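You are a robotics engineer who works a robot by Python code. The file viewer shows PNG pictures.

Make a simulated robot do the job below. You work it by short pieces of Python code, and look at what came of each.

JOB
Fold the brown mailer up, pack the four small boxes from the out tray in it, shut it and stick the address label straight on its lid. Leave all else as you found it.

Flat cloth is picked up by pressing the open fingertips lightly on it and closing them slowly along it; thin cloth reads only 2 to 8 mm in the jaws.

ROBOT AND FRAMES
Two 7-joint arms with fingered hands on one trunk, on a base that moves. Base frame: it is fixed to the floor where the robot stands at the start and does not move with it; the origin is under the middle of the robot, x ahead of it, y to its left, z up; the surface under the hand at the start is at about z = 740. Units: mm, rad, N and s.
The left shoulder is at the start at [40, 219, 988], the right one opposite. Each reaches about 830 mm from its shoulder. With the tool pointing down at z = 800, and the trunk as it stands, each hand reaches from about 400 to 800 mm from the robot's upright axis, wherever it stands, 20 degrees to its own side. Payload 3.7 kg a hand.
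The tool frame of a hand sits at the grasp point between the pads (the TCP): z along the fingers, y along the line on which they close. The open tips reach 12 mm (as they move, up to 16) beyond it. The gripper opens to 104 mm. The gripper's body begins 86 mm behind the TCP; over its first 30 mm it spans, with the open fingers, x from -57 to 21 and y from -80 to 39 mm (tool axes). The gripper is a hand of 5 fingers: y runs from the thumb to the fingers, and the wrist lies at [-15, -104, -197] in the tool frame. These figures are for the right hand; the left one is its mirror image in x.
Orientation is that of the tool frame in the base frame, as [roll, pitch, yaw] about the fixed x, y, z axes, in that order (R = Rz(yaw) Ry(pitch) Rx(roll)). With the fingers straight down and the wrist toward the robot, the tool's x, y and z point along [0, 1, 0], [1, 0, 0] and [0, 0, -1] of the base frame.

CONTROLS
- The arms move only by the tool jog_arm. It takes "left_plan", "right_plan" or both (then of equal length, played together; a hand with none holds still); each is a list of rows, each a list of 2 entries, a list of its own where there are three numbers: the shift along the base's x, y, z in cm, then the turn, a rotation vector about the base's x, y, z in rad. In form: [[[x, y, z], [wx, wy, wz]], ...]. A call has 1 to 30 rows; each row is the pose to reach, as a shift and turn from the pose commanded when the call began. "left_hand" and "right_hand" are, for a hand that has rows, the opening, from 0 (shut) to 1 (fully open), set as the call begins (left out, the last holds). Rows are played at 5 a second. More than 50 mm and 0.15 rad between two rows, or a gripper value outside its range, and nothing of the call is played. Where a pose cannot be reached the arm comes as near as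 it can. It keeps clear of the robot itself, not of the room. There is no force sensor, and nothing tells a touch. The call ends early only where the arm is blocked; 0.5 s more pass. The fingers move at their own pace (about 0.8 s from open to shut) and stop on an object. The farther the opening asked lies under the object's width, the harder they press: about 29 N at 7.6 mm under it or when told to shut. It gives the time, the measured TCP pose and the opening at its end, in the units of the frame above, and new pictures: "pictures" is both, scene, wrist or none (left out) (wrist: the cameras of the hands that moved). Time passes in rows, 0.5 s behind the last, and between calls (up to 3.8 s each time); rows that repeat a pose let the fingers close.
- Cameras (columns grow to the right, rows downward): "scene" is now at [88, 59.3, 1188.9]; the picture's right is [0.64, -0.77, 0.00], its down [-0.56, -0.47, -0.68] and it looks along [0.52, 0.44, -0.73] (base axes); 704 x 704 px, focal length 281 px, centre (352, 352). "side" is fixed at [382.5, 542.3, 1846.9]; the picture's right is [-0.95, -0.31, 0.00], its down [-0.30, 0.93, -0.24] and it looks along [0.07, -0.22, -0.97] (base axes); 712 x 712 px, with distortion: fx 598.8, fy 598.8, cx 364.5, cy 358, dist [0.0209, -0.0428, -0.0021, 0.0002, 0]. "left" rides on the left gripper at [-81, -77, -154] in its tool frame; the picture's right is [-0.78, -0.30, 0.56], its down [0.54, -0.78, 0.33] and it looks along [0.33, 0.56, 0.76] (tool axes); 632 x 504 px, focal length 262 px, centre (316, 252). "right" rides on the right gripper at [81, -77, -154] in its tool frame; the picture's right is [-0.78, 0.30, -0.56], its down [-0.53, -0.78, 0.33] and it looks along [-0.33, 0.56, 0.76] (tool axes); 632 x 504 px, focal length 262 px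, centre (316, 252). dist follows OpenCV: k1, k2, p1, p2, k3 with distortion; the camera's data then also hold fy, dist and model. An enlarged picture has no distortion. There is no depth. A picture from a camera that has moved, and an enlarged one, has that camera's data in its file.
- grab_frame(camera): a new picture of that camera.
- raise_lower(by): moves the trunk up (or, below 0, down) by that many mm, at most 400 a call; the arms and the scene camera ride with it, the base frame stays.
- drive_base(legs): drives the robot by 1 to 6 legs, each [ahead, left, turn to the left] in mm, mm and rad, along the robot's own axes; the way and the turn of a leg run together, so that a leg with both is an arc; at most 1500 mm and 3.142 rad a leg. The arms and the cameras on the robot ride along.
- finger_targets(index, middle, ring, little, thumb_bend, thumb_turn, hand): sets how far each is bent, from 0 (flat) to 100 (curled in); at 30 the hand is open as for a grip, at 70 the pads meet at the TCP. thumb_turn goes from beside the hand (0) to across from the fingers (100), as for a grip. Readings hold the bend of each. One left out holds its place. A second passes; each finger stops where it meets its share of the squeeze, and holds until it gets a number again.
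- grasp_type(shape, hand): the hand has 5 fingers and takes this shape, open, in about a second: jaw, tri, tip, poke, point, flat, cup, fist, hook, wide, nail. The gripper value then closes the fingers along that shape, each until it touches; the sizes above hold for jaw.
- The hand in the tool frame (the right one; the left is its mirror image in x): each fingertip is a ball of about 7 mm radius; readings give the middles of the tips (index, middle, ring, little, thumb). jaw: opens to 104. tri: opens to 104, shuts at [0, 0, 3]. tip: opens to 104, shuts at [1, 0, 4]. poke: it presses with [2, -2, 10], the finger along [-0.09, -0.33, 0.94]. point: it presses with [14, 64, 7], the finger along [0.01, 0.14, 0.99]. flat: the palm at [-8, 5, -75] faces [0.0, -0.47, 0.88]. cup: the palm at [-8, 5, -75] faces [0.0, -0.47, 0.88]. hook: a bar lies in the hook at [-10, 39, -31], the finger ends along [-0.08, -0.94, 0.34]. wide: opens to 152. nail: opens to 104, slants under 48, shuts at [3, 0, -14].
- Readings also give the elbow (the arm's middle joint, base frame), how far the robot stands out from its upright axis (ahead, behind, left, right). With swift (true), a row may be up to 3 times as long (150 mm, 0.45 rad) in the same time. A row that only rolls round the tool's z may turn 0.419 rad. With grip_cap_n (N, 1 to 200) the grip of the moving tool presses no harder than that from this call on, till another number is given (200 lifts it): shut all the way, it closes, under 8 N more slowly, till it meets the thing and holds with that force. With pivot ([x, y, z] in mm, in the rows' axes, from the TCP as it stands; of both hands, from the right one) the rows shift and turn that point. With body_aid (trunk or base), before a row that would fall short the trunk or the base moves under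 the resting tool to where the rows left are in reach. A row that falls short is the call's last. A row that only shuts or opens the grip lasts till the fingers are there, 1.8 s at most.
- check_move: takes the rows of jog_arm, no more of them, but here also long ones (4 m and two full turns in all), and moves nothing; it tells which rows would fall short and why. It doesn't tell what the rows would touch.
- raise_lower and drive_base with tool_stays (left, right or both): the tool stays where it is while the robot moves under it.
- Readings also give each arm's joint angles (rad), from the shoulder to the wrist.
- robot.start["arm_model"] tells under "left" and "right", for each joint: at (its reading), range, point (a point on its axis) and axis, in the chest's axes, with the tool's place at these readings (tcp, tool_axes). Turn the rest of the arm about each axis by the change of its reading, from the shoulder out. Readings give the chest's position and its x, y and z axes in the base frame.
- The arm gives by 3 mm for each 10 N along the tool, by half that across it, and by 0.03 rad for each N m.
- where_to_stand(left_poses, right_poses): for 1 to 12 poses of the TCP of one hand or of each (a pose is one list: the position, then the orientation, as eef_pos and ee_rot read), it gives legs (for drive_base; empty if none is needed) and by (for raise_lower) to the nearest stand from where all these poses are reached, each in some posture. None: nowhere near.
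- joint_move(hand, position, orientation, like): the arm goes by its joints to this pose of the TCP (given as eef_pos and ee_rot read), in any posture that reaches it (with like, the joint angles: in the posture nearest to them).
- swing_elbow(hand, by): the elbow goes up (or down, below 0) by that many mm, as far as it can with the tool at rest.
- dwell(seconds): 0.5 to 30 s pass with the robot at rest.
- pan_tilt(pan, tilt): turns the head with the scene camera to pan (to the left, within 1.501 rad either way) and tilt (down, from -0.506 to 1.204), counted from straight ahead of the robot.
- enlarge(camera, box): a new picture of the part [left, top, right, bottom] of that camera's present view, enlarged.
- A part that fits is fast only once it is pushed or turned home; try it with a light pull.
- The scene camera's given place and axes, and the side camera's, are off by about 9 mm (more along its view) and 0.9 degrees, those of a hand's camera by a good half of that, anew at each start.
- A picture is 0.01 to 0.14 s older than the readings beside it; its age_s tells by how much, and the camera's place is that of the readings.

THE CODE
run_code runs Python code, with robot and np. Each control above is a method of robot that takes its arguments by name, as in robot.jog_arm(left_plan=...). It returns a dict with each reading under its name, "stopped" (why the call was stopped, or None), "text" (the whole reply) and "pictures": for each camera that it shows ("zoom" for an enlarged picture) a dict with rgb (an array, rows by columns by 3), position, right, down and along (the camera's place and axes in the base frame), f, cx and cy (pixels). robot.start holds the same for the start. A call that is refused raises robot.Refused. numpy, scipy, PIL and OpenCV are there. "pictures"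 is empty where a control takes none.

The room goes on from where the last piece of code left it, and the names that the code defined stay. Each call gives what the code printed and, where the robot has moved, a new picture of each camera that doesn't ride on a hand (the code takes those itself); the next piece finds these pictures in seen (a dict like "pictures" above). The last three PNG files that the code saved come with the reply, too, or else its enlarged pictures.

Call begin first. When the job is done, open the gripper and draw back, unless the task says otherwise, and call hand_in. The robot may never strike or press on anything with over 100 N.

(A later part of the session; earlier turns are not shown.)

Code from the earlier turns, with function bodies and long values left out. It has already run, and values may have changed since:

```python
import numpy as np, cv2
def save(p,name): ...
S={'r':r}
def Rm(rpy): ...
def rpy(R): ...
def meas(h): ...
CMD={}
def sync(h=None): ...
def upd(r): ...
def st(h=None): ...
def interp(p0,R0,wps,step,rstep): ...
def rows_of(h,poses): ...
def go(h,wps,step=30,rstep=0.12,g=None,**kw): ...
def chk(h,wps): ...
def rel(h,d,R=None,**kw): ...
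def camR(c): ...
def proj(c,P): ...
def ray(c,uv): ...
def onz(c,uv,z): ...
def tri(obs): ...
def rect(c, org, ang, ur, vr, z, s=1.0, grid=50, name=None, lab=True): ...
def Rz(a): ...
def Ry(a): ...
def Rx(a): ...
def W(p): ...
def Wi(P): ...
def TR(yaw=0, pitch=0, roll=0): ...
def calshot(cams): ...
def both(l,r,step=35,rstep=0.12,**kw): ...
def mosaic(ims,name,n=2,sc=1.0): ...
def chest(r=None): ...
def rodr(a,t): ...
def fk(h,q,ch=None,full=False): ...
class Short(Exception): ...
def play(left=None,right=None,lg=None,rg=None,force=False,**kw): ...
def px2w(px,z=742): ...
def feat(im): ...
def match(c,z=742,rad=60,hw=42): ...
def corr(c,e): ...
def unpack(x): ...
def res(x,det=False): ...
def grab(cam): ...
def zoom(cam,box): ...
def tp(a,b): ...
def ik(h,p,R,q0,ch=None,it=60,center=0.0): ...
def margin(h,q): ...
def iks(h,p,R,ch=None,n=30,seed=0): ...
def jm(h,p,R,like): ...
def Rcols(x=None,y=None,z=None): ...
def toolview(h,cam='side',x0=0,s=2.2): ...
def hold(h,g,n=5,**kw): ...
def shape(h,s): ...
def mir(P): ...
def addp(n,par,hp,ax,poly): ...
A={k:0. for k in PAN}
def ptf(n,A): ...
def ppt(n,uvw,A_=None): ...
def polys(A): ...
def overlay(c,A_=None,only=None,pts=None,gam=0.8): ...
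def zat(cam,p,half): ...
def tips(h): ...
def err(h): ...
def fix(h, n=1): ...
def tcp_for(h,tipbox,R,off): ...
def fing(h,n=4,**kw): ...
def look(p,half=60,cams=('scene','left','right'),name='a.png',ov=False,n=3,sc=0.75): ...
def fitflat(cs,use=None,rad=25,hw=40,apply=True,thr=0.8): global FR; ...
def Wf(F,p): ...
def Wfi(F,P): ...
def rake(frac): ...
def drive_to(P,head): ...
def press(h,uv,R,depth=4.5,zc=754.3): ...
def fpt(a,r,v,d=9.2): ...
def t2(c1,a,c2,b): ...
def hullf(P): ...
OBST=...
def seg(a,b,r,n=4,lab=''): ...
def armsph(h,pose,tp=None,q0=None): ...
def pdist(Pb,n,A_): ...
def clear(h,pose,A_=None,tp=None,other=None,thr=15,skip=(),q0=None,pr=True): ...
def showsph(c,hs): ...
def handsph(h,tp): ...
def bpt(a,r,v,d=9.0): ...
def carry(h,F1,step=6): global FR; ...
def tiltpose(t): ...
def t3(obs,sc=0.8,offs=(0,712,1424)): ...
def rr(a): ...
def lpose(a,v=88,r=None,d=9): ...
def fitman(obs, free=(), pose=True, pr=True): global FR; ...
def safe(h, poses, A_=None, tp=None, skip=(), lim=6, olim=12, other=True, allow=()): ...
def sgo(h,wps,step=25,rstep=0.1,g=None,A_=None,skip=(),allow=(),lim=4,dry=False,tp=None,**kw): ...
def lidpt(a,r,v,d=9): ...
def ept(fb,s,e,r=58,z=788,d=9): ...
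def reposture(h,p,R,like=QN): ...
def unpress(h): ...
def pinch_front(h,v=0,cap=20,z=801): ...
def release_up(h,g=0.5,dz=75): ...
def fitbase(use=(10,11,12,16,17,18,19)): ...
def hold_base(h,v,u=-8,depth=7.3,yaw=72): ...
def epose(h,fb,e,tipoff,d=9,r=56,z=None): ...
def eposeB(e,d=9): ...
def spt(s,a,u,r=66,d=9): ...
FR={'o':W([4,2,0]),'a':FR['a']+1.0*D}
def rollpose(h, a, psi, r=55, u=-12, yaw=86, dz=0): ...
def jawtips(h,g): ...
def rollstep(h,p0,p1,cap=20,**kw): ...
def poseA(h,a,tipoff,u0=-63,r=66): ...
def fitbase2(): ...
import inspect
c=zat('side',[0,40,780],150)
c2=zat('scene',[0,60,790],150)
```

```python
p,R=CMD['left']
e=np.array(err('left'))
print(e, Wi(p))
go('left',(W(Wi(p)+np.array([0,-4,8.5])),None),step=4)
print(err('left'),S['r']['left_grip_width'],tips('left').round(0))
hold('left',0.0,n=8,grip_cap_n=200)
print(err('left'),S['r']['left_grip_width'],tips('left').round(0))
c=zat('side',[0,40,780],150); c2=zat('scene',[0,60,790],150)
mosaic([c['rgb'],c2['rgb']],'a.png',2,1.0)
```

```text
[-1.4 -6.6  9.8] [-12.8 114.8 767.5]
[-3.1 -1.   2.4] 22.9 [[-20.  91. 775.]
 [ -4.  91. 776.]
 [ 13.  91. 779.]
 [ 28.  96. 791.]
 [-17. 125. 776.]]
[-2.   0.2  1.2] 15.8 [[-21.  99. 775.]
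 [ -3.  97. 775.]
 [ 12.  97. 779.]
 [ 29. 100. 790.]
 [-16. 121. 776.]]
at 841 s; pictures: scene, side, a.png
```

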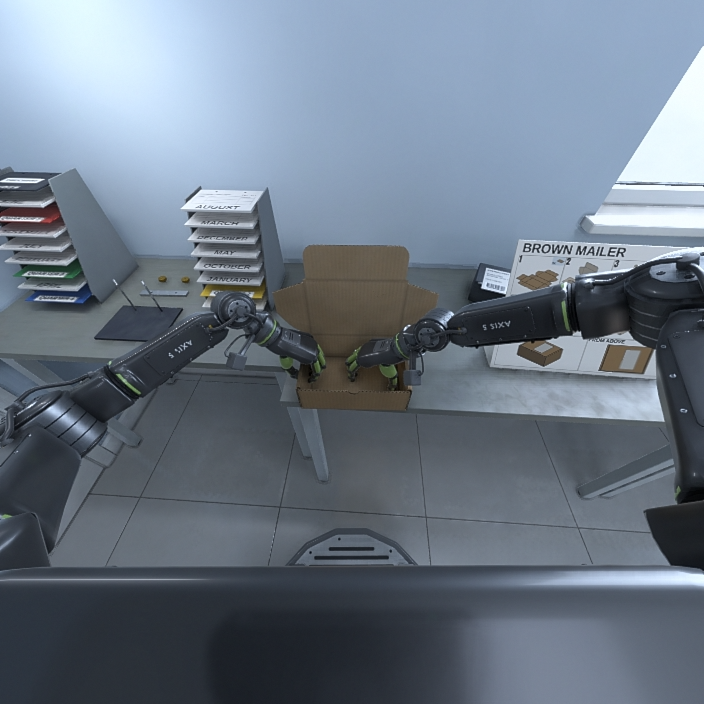

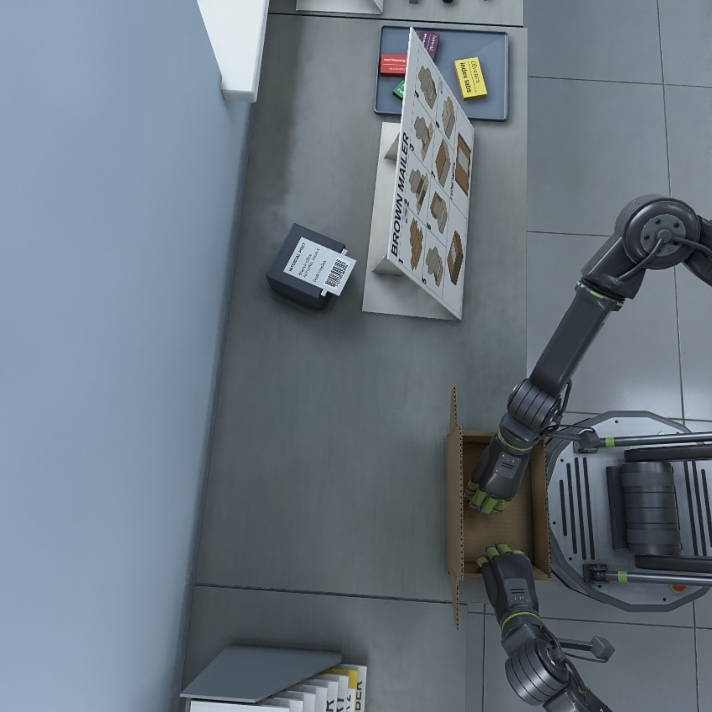

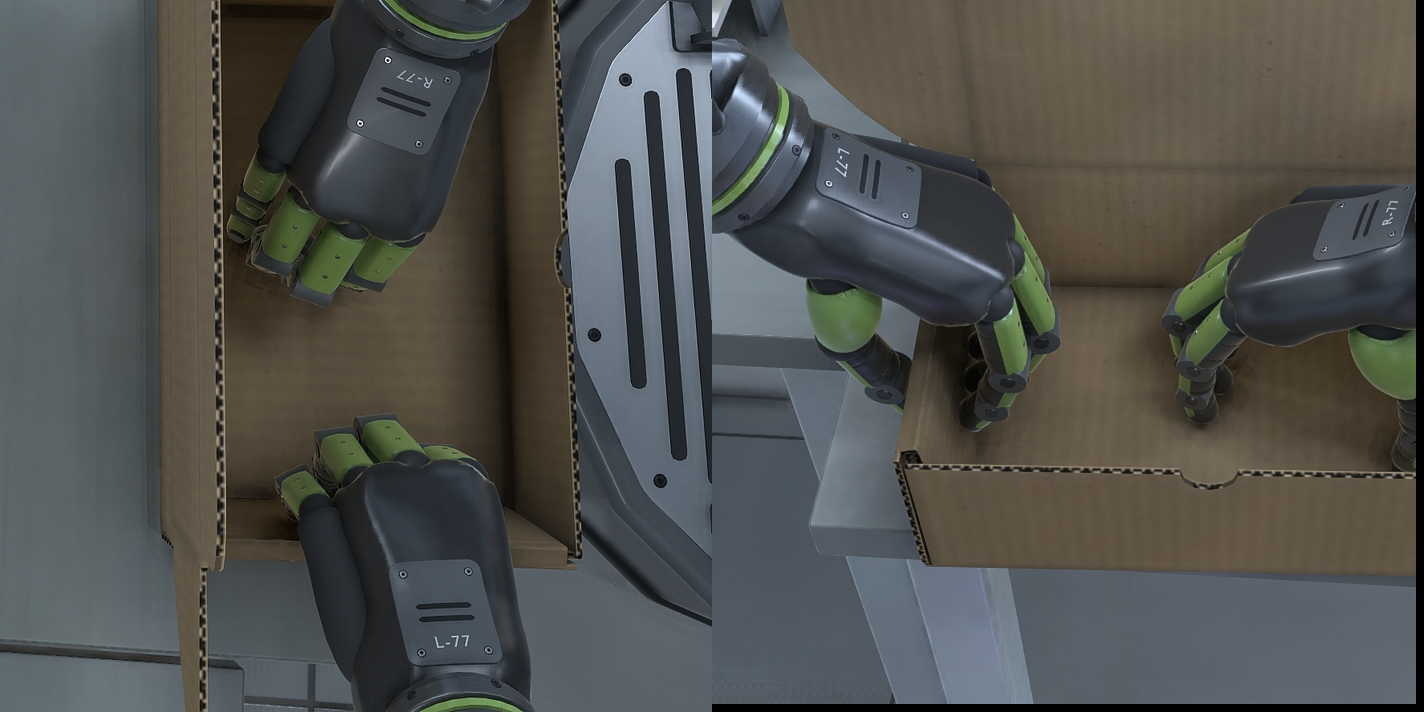

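```python
for i in range(2):
    hold('left',0.0,n=5)
    print(err('left'),S['r']['left_grip_width'],tips('left').round(0)[[0,1,2,4]].tolist())
c=grab('left'); c2=grab('right')
mosaic([c['rgb'],c2['rgb']],'a.png',2,1.0)
```

```text
[-1.7  1.5  1.4] 11.0 [[-18.0, 102.0, 774.0], [-3.0, 102.0, 776.0], [14.0, 101.0, 779.0], [-15.0, 121.0, 777.0]]
[-1.7  1.5  1.4] 11.0 [[-19.0, 102.0, 775.0], [-3.0, 102.0, 776.0], [14.0, 101.0, 779.0], [-15.0, 121.0, 777.0]]
at 844 s; pictures: scene, side, a.png
```

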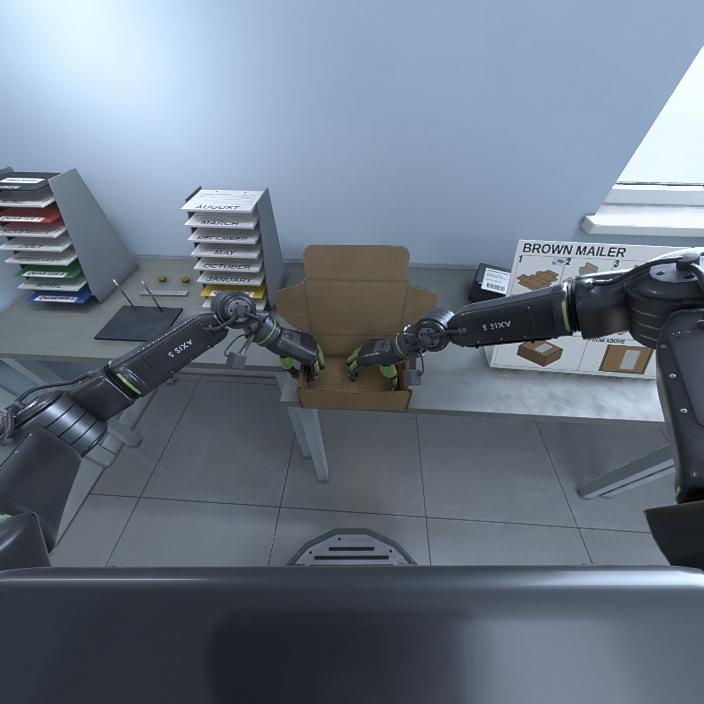

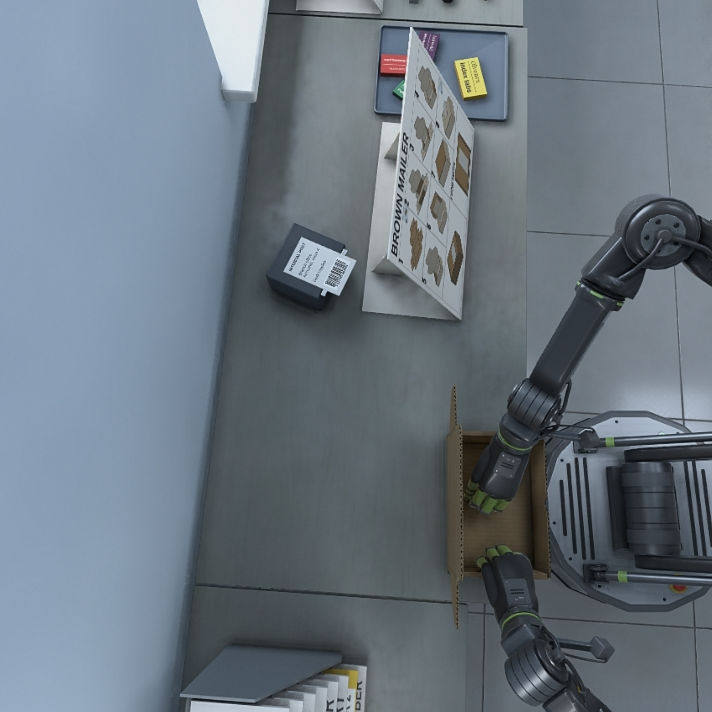

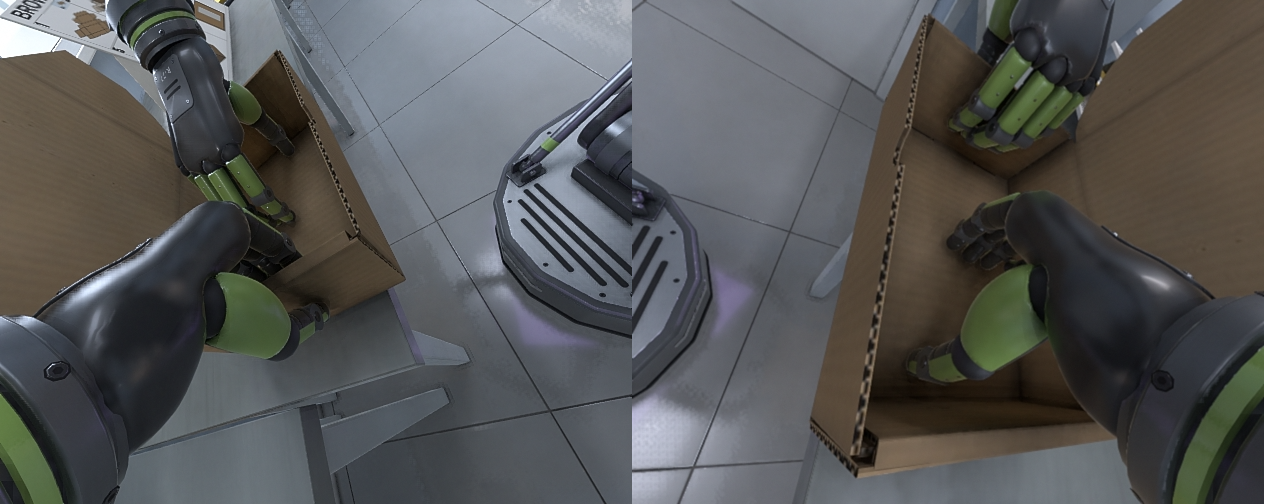

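```python
c=zat('right',[0,108,750],80); c2=zat('side',[0,100,750],90)
mosaic([c['rgb'],c2['rgb']],'a.png',2,1.0)
print(S['r']['text'][-1500:])
```

```text
time_s: 843.9
left_eef_pos: [124.2, 575.7, 777.4]
left_ee_rot: [-3.14, 0.002, 0.349]
left_grip_width: 11.0
left_shape: jaw
left_bend: [70.0, 68.0, 67.0, 67.0, 66.0, 100.0]
left_fingertips: [[-4.7, 9.9, 2.7], [11.1, 11.4, 1.8], [27.4, 13.1, -1.2], [42.5, 12.6, -12.3], [0.1, -9.1, 0.8]]
left_joint angles: [0.93, 0.656, -1.028, 1.574, -1.604, 1.22, 2.309]
left_elbow: [-167.1, 788.9, 952.9]
right_eef_pos: [175.6, 427.3, 753.4]
right_ee_rot: [3.131, 0.008, 3.113]
right_grip_width: 74.6
right_shape: jaw
right_bend: [40.0, 42.0, 40.0, 42.0, 42.0, 99.0]
right_fingertips: [[5.9, 45.7, 3.8], [-11.0, 44.3, 3.0], [-27.8, 46.3, -0.3], [-42.0, 43.9, -12.6], [-0.3, -48.0, 1.9]]
right_joint angles: [1.665, 0.504, -2.227, 1.642, -1.248, 0.312, 2.763]
right_elbow: [124.6, 86.7, 1115.9]
left joints allow a turn about the tool's z of: [5.585, -0.524]
trunk travel left (down, up): [-342.0, 130.0]
robot x, y, heading: [-294.2, 329.5, 0.306]
stands out: [542.0, 379.0, 478.0, 436.0]
chest position: [-291.7, 331.9, 1103.5]
chest axes: [[0.9536, 0.301, -0.0011], [-0.301, 0.9536, -0.0009], [0.0008, 0.0012, 1.0]]
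head pan, tilt: [0.0, 0.85]
at 844 s; pictures: a.png
```

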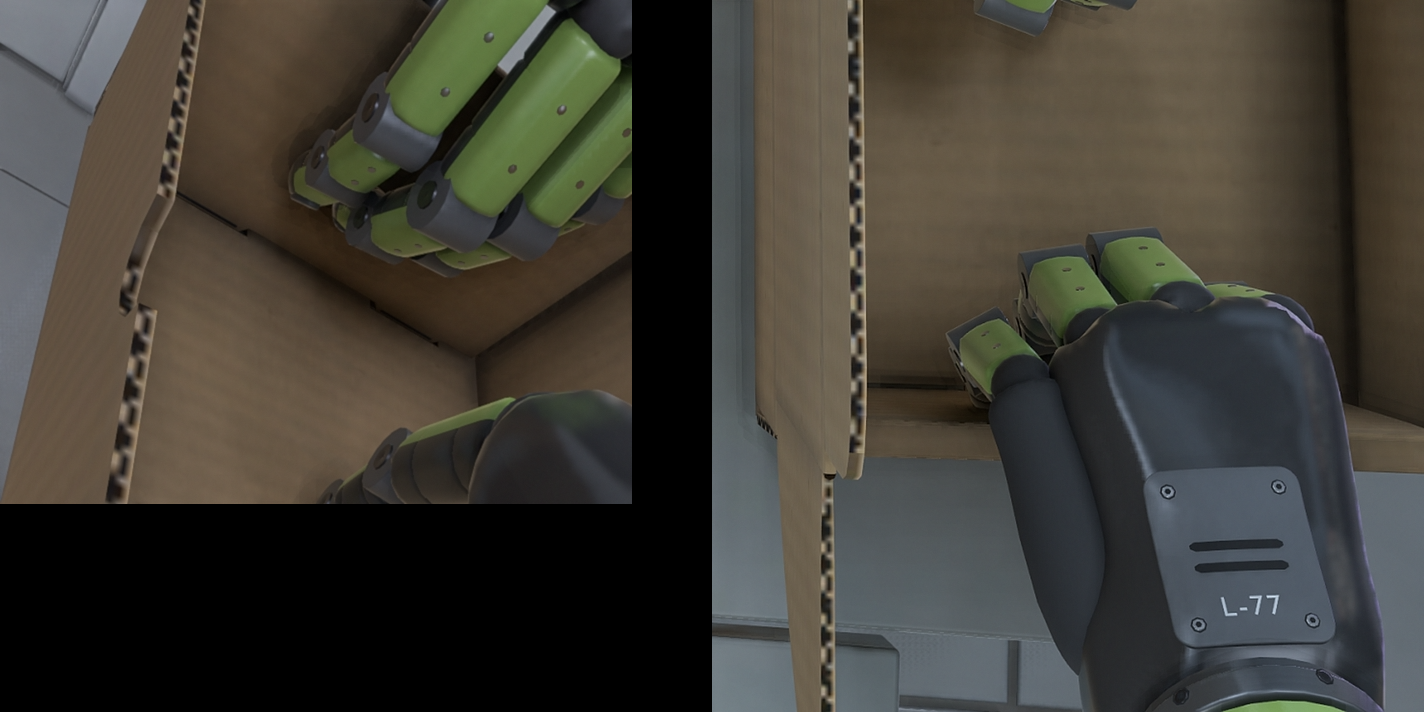

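```python
hold('left',0.45,n=6)
print(err('left'),S['r']['left_grip_width'],tips('left').round(0)[[0,1,2,4]].tolist())
rel('left',[0,0,85])
c=zat('right',[0,108,760],90); c2=zat('side',[0,100,770],100)
mosaic([c['rgb'],c2['rgb']],'a.png',2,1.0)
```

```text
[-2.2 -1.3  2.2] 47.1 [[-18.0, 79.0, 775.0], [-2.0, 80.0, 774.0], [14.0, 81.0, 778.0], [-17.0, 141.0, 775.0]]
at 847 s; pictures: scene, side, a.png
```

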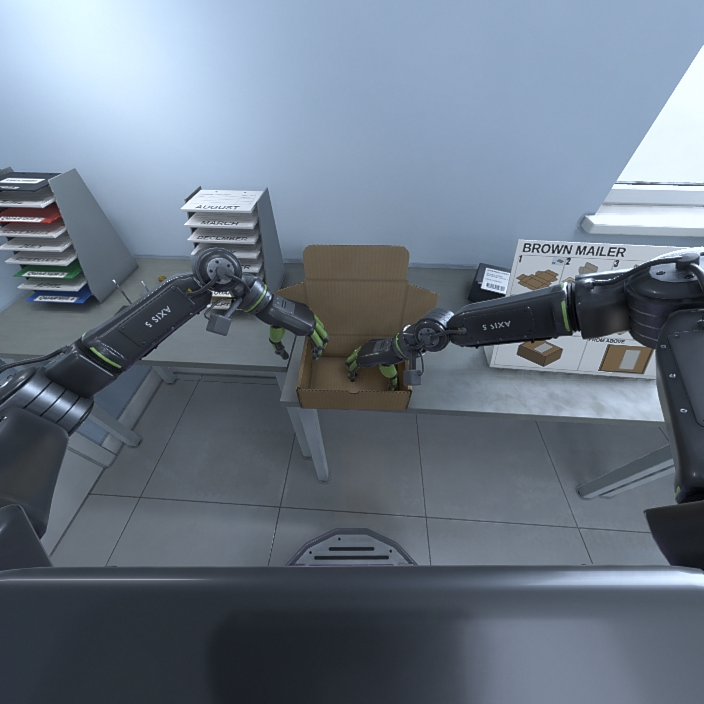

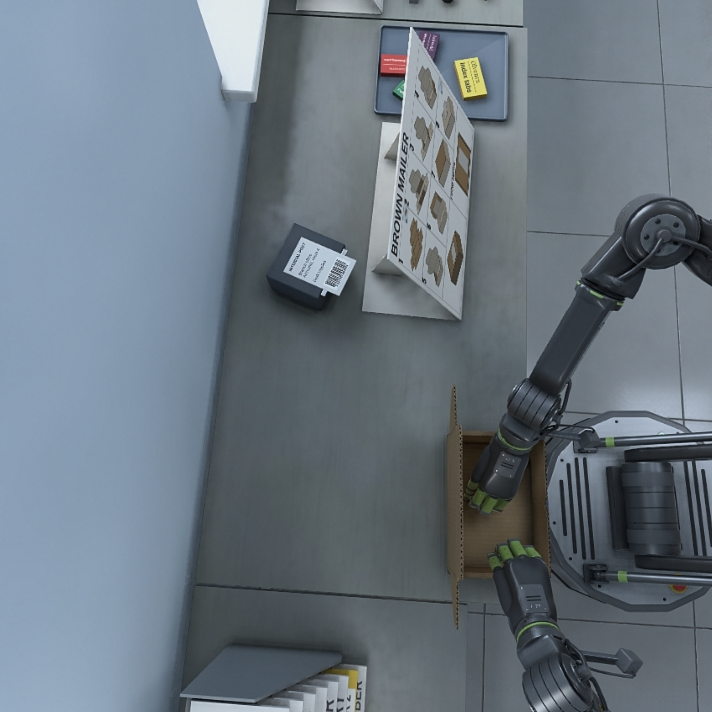

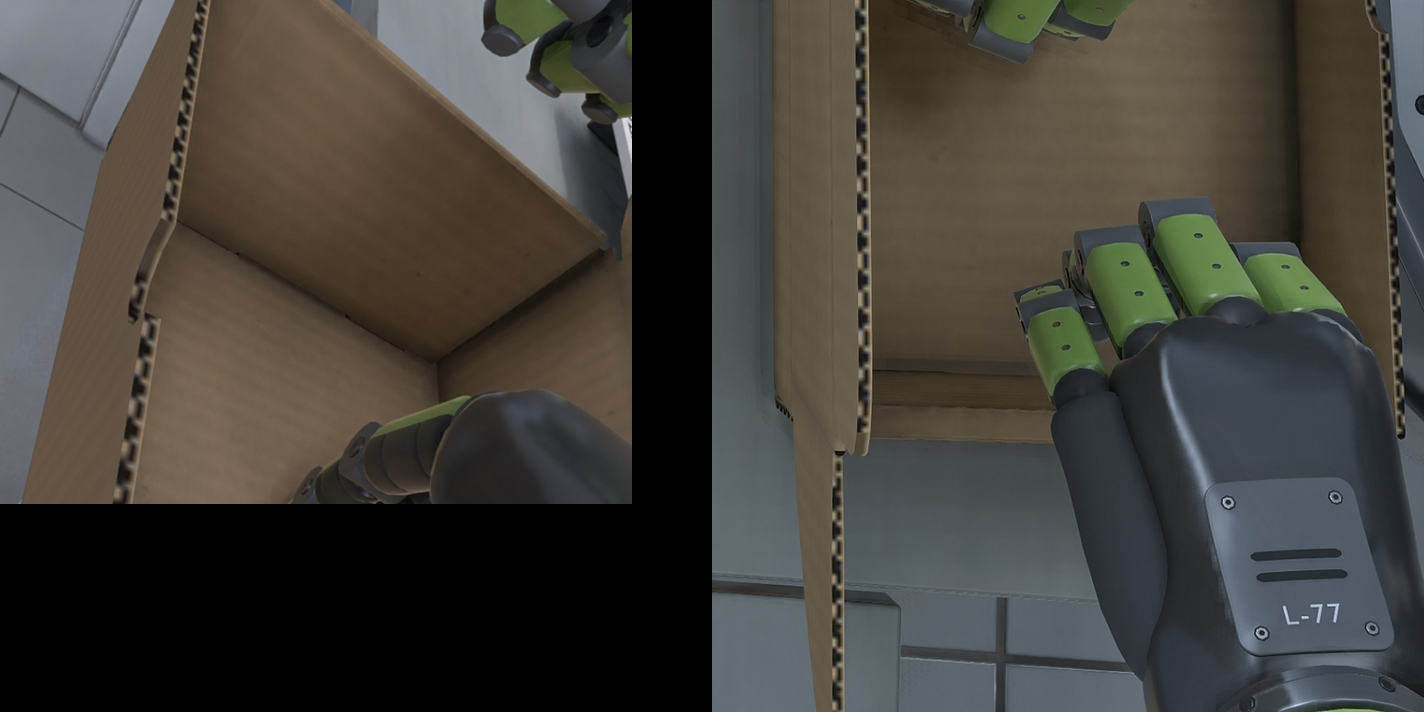

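```python
A.update(sl=88,rl=91,il=91)
unpress('right')
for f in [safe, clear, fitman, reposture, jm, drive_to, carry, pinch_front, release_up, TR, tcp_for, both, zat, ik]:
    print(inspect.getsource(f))
print(OBST)
```

```text
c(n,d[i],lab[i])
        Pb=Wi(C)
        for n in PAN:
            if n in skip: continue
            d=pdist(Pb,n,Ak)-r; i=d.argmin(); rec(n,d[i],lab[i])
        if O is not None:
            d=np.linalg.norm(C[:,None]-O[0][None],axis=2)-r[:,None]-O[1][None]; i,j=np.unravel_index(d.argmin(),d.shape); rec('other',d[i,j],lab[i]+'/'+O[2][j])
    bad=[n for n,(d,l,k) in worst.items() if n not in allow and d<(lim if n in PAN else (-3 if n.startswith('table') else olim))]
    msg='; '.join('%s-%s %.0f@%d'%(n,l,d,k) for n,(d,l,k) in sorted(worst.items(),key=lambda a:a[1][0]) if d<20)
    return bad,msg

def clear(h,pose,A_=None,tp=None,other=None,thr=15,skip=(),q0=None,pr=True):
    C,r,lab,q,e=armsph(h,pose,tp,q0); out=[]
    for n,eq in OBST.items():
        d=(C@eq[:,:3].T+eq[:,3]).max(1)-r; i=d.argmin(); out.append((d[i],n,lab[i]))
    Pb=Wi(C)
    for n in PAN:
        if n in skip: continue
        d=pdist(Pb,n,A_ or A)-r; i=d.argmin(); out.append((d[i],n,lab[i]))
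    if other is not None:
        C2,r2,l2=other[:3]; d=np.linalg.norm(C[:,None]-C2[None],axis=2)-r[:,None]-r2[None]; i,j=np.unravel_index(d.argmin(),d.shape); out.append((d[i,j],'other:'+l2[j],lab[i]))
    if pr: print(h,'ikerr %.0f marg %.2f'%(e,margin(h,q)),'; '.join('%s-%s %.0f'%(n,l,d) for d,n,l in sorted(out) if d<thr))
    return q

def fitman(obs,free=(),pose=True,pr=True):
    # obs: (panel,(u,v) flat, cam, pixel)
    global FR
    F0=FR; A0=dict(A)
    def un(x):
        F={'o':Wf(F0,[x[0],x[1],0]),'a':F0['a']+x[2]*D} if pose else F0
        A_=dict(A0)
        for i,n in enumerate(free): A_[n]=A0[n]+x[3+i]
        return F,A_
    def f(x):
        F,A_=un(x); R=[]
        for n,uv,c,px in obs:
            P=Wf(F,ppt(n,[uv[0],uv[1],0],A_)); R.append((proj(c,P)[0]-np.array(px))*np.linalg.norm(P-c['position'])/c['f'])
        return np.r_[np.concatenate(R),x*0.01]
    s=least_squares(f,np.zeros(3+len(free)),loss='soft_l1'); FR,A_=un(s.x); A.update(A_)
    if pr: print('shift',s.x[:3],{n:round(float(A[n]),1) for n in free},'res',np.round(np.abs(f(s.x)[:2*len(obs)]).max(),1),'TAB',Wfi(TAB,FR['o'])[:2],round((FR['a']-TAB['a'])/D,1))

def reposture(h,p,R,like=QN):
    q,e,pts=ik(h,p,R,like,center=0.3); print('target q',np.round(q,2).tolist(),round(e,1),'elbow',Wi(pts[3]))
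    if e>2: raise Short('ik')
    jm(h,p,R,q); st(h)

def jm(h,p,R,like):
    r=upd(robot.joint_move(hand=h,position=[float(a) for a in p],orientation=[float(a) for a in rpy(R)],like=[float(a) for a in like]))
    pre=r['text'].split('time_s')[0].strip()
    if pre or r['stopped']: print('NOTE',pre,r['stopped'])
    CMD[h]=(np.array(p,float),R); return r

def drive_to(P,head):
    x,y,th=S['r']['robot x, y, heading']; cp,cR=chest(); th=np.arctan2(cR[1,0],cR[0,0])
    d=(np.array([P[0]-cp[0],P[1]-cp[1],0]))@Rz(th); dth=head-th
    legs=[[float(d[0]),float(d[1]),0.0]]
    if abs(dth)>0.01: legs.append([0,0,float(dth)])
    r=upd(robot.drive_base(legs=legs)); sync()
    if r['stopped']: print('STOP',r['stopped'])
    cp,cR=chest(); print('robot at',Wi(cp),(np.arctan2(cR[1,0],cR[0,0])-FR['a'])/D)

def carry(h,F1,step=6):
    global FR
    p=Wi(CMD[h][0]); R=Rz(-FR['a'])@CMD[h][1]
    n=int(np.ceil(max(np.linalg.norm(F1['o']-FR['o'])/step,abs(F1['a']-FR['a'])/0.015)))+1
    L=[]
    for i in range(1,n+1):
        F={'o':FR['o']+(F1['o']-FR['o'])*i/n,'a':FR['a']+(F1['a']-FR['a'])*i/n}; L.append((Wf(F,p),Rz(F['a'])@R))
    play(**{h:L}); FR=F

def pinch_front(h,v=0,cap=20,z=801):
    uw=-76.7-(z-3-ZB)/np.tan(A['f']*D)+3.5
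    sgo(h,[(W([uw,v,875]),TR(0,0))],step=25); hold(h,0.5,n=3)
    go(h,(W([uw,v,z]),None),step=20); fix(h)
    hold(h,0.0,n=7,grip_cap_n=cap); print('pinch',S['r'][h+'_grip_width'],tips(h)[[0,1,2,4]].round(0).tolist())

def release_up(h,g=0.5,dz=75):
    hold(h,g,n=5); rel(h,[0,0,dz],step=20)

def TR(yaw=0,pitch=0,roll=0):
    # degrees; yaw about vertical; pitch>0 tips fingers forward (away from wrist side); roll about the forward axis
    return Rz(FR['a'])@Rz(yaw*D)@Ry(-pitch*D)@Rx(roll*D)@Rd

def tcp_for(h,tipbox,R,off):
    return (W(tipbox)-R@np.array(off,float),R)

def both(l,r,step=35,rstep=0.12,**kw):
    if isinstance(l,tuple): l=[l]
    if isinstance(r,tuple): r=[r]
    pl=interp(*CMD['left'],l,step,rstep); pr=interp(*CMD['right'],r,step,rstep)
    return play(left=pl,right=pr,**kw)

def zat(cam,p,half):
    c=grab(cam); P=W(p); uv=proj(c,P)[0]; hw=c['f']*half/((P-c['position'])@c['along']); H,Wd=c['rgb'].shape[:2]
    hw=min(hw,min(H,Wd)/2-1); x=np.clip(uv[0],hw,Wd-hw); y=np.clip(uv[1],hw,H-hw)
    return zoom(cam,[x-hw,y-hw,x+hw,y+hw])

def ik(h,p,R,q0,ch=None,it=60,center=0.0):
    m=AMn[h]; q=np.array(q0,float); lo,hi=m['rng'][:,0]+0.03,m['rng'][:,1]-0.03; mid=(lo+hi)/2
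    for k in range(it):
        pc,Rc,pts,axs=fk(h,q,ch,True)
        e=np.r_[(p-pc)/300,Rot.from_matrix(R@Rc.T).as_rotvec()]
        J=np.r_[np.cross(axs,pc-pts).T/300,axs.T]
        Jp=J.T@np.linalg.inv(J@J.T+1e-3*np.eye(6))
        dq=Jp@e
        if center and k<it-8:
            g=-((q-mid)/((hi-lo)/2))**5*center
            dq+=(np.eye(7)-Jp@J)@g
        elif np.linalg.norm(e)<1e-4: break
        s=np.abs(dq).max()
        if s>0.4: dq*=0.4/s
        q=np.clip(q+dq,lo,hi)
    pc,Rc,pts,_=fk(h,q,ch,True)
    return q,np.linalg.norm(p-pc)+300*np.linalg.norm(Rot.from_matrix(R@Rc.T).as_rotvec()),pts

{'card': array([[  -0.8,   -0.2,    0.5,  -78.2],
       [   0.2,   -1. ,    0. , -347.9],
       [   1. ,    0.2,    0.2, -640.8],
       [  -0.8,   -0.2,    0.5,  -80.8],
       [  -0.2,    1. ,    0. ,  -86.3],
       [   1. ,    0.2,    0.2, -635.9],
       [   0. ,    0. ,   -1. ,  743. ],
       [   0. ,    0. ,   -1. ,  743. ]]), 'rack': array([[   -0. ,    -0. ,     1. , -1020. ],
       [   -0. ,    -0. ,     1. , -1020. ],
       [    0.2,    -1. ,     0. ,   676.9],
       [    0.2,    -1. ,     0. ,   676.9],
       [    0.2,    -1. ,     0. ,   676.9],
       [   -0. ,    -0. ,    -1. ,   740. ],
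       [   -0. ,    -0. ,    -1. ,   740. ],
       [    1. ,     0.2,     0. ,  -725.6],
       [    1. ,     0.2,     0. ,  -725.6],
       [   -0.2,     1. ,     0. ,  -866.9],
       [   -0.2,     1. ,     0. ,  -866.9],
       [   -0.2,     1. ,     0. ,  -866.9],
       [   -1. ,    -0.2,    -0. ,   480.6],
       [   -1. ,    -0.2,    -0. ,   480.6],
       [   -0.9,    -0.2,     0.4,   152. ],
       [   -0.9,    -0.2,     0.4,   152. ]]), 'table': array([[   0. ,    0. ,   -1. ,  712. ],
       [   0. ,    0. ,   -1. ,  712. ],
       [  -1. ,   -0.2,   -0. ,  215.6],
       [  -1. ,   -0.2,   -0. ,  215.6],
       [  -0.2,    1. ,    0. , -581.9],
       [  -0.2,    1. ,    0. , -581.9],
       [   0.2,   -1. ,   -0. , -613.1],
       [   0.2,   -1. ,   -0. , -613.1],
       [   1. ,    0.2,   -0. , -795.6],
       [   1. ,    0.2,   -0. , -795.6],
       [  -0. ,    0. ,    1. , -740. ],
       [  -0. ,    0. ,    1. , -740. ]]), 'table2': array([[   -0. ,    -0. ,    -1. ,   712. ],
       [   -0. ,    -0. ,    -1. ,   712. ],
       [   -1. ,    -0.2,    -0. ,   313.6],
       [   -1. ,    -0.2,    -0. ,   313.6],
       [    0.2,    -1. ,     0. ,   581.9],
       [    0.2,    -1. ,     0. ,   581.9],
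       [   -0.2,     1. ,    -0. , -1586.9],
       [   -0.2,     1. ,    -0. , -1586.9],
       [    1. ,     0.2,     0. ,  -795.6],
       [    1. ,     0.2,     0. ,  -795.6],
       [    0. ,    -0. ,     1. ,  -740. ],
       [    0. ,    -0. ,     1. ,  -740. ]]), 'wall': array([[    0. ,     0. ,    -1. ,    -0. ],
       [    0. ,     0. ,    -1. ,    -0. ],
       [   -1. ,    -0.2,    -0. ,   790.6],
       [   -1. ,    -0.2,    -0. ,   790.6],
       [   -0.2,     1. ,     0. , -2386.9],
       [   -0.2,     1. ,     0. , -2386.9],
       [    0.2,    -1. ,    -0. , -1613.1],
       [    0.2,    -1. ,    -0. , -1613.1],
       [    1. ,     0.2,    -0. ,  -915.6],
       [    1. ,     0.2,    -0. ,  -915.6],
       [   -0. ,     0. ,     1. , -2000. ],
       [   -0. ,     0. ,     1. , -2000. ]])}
at 848 s; pictures: scene, side
```

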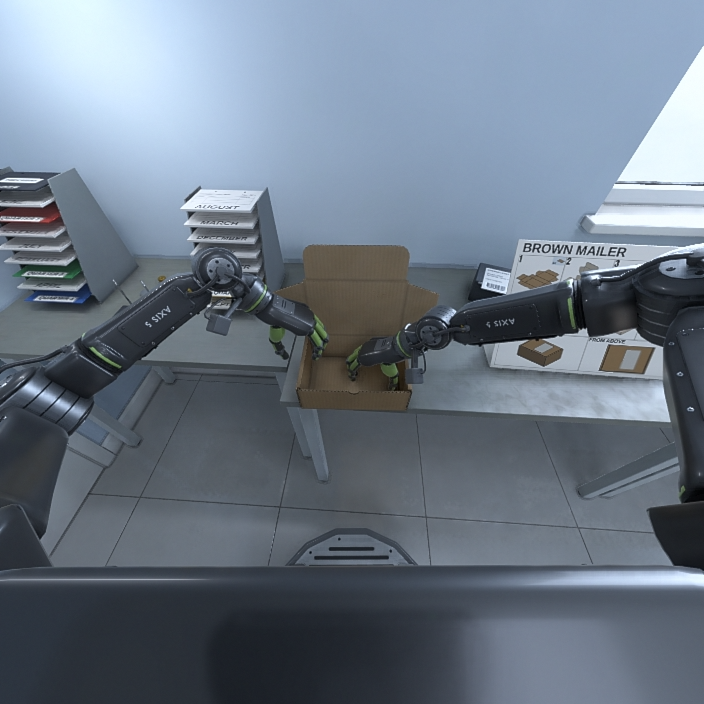

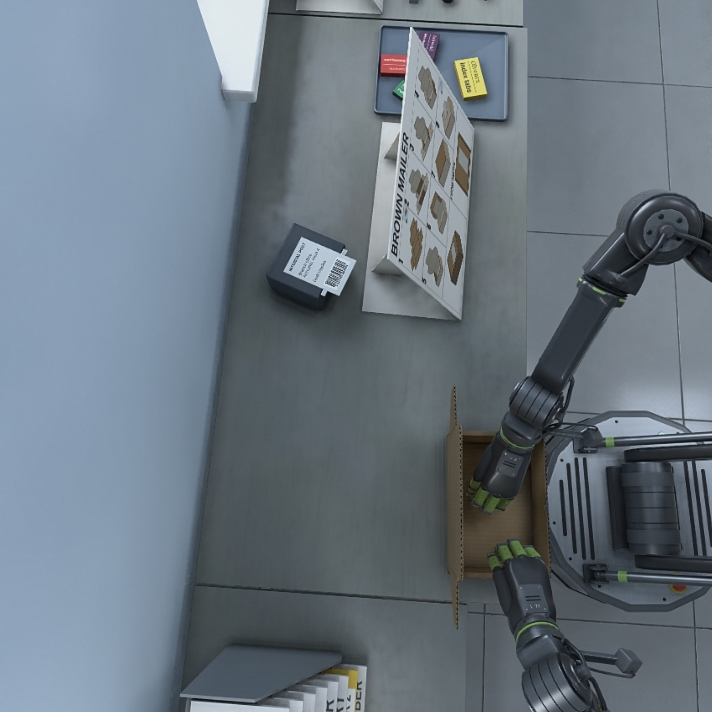

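```python
rel('right',[0,0,120],step=25)
sgo('left',[(W([-60,130,900]),TR(-70,0)),(W([-120,170,920]),TR(-30,10))],dry=True)
sgo('right',[(W([-50,-80,900]),TR(65,0)),(W([-120,-170,920]),TR(30,10))],dry=True)
st()
```

```text
left pos [124.8 573.9 860.7] err [-1.4 -0.9 -0.3] rerr [0.0, -0.002, -0.0] w 47.1 q [1.063, 0.675, -0.977, 1.663, -1.538, 1.342, 2.443] elb [-156.6, 800.4, 987.4]
right pos [176.4 425.1 879.8] err [ 3.1 -2.1  0.8] rerr [0.004, -0.002, 0.003] w 75.8 q [1.916, 0.597, -2.129, 1.77, -1.115, 0.538, 2.791] elb [106.5, 56.3, 1184.8]
at 849 s; pictures: scene, side
```

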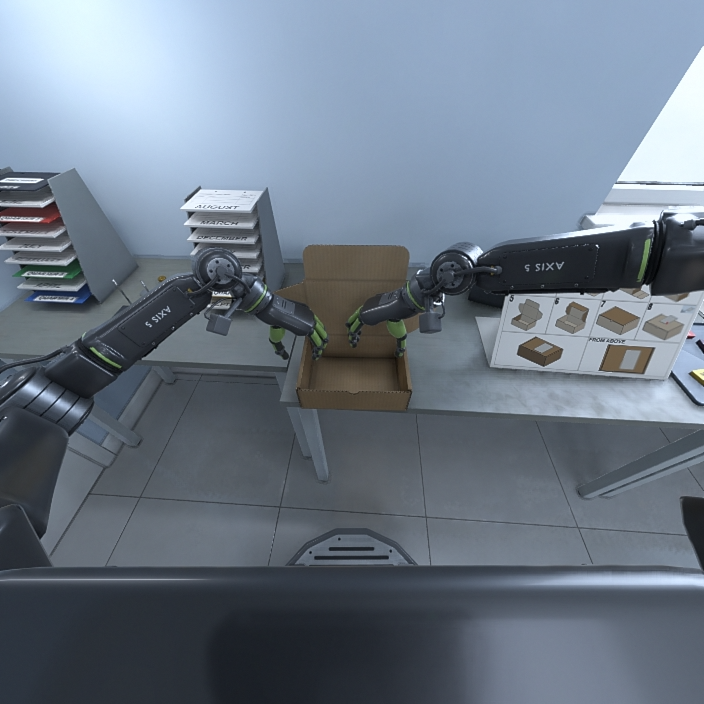

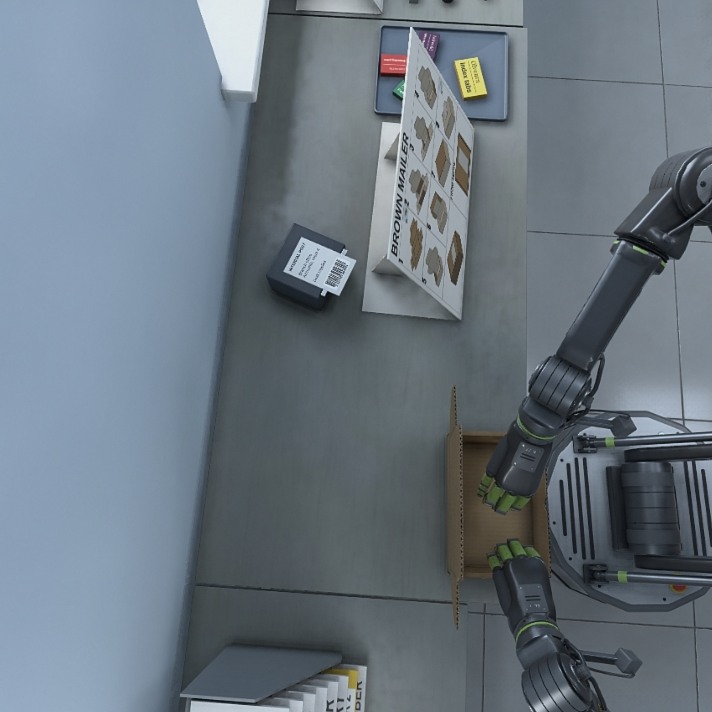

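```python
sgo('left',[(W([-60,140,910]),TR(-70,0)),(W([-110,180,920]),TR(-45,10))])
sgo('right',[(W([-50,-80,900]),TR(65,0)),(W([-110,-170,920]),TR(45,10))])
cp,cR=chest(); print(Wi(cp))
drive_to(W([-640,0,0]),FR['a'])
st()
print(Wi(CMD['left'][0]),Wi(CMD['right'][0]))
```

```text
[-482.2   -6.8 1090.8]
robot at [-642.6    0.7 1091.7] 0.08129564188711415
left pos [-137.1  567.9  923.5] err [0. 0. 0.] rerr [0.0, 0.0, 0.0] w 46.9 q [0.433, 0.353, 0.122, 2.396, -2.096, 1.967, 3.03] elb [-364.3, 661.1, 830.2]
right pos [-37.2 228.1 922.8] err [0. 0. 0.] rerr [0.0, 0.0, 0.0] w 75.8 q [2.471, 1.251, -2.58, 2.297, -1.299, 0.463, 3.028] elb [-185.5, -168.4, 1165.9]
[-267.6  177.8  923.5] [-266.6 -176.4  922.8]
at 857 s; pictures: scene, side
```

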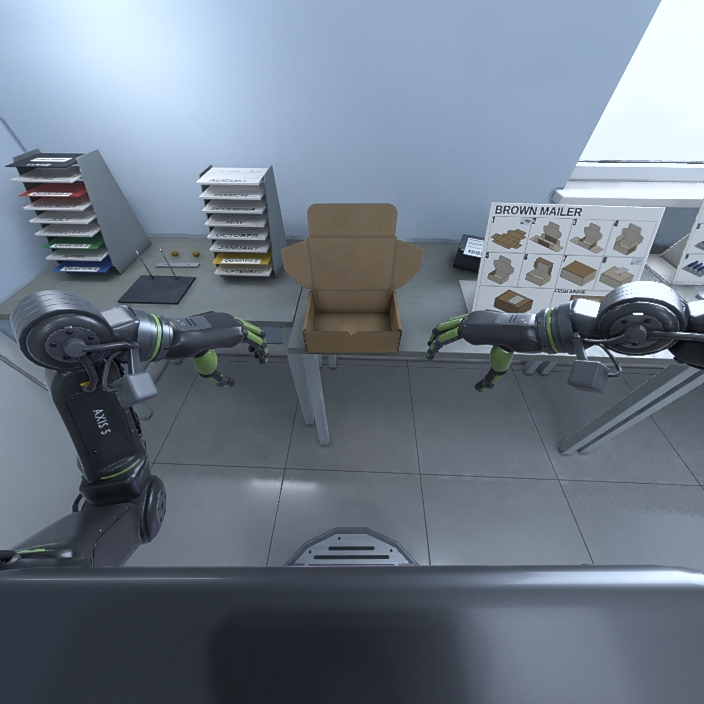

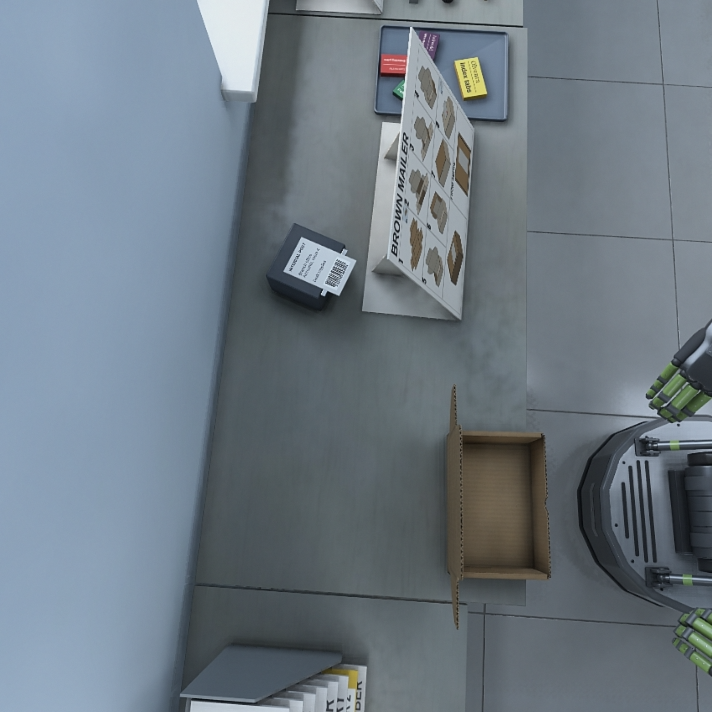

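```python
drive_to(W([-740,0,0]),FR['a'])
reposture('left',W([-330,220,930]),TR(0,10))
reposture('right',W([-330,-220,930]),TR(0,10))
c=zat('side',[0,0,800],200); save(c['rgb'],'a.png'); cs=c
c2=zat('scene',[0,0,860],230); save(c2['rgb'],'b.png'); cz=c2
```

```text
robot at [-739.3   -0.5 1090.7] 0.08128835547398042
target q [1.31, 1.2, -1.22, 2.48, 0.82, -1.45, 1.27] 4.8 elbow [-571.9  506.3 1066.2]
Traceback (most recent call last):
  File "code101", line 2, in <module>
    reposture('left',W([-330,220,930]),TR(0,10))
    ~~~~~~~~~^^^^^^^^^^^^^^^^^^^^^^^^^^^^^^^^^^^
  File "code63", line 5, in reposture
    if e>2: raise Short('ik')
            ^^^^^^^^^^^^^^^^^
Short: ik
at 859 s; pictures: scene, side
```

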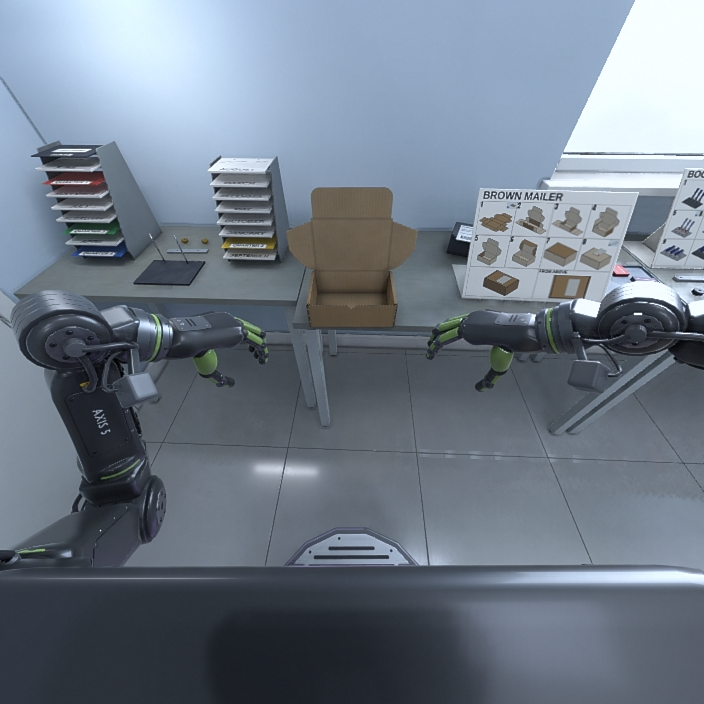

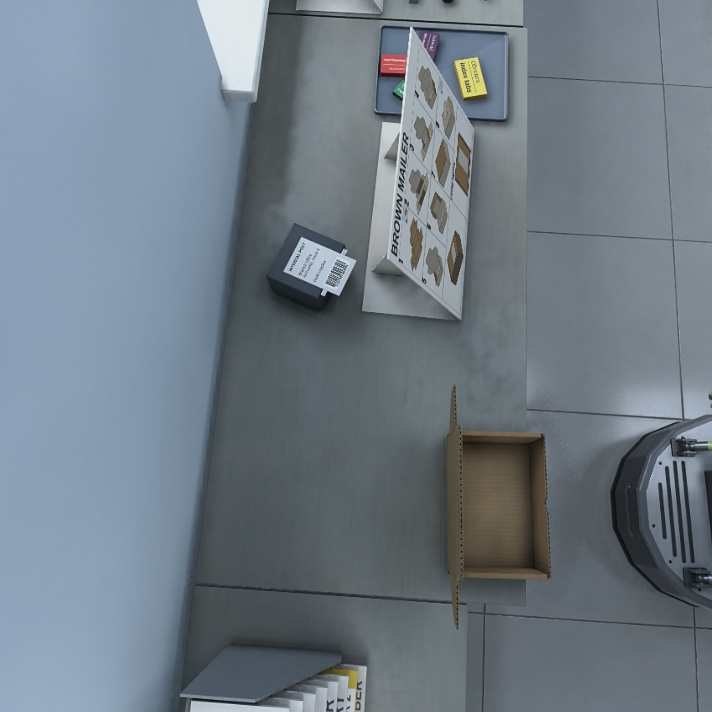

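```python
reposture('left',W([-270,220,900]),TR(0,20))
reposture('right',W([-270,-220,900]),TR(0,20))
cs=zat('side',[0,0,800],200); cz=zat('scene',[0,0,860],230)
o1=overlay(cs,A); print(type(o1)); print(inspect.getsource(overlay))
mosaic([cs['rgb'],cz['rgb']],'a.png',2,1.0)
```

```text
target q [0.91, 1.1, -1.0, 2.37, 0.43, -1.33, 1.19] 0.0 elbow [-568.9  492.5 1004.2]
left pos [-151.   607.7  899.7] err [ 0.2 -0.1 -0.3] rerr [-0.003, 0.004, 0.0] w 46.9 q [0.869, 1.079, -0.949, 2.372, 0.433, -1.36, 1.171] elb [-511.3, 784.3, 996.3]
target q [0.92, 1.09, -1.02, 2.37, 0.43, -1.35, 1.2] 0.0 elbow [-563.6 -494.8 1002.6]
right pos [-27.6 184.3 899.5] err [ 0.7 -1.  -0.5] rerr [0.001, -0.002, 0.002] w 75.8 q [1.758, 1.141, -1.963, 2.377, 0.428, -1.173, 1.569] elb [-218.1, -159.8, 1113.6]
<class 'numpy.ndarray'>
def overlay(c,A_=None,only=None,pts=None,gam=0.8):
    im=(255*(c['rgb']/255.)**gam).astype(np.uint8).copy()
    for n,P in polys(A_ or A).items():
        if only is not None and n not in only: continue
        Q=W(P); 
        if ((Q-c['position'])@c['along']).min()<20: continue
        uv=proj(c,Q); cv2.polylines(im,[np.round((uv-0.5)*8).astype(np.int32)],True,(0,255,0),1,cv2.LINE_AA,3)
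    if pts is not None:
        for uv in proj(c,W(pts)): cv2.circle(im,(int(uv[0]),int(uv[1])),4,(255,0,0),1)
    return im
at 868 s; pictures: scene, side, a.png
```

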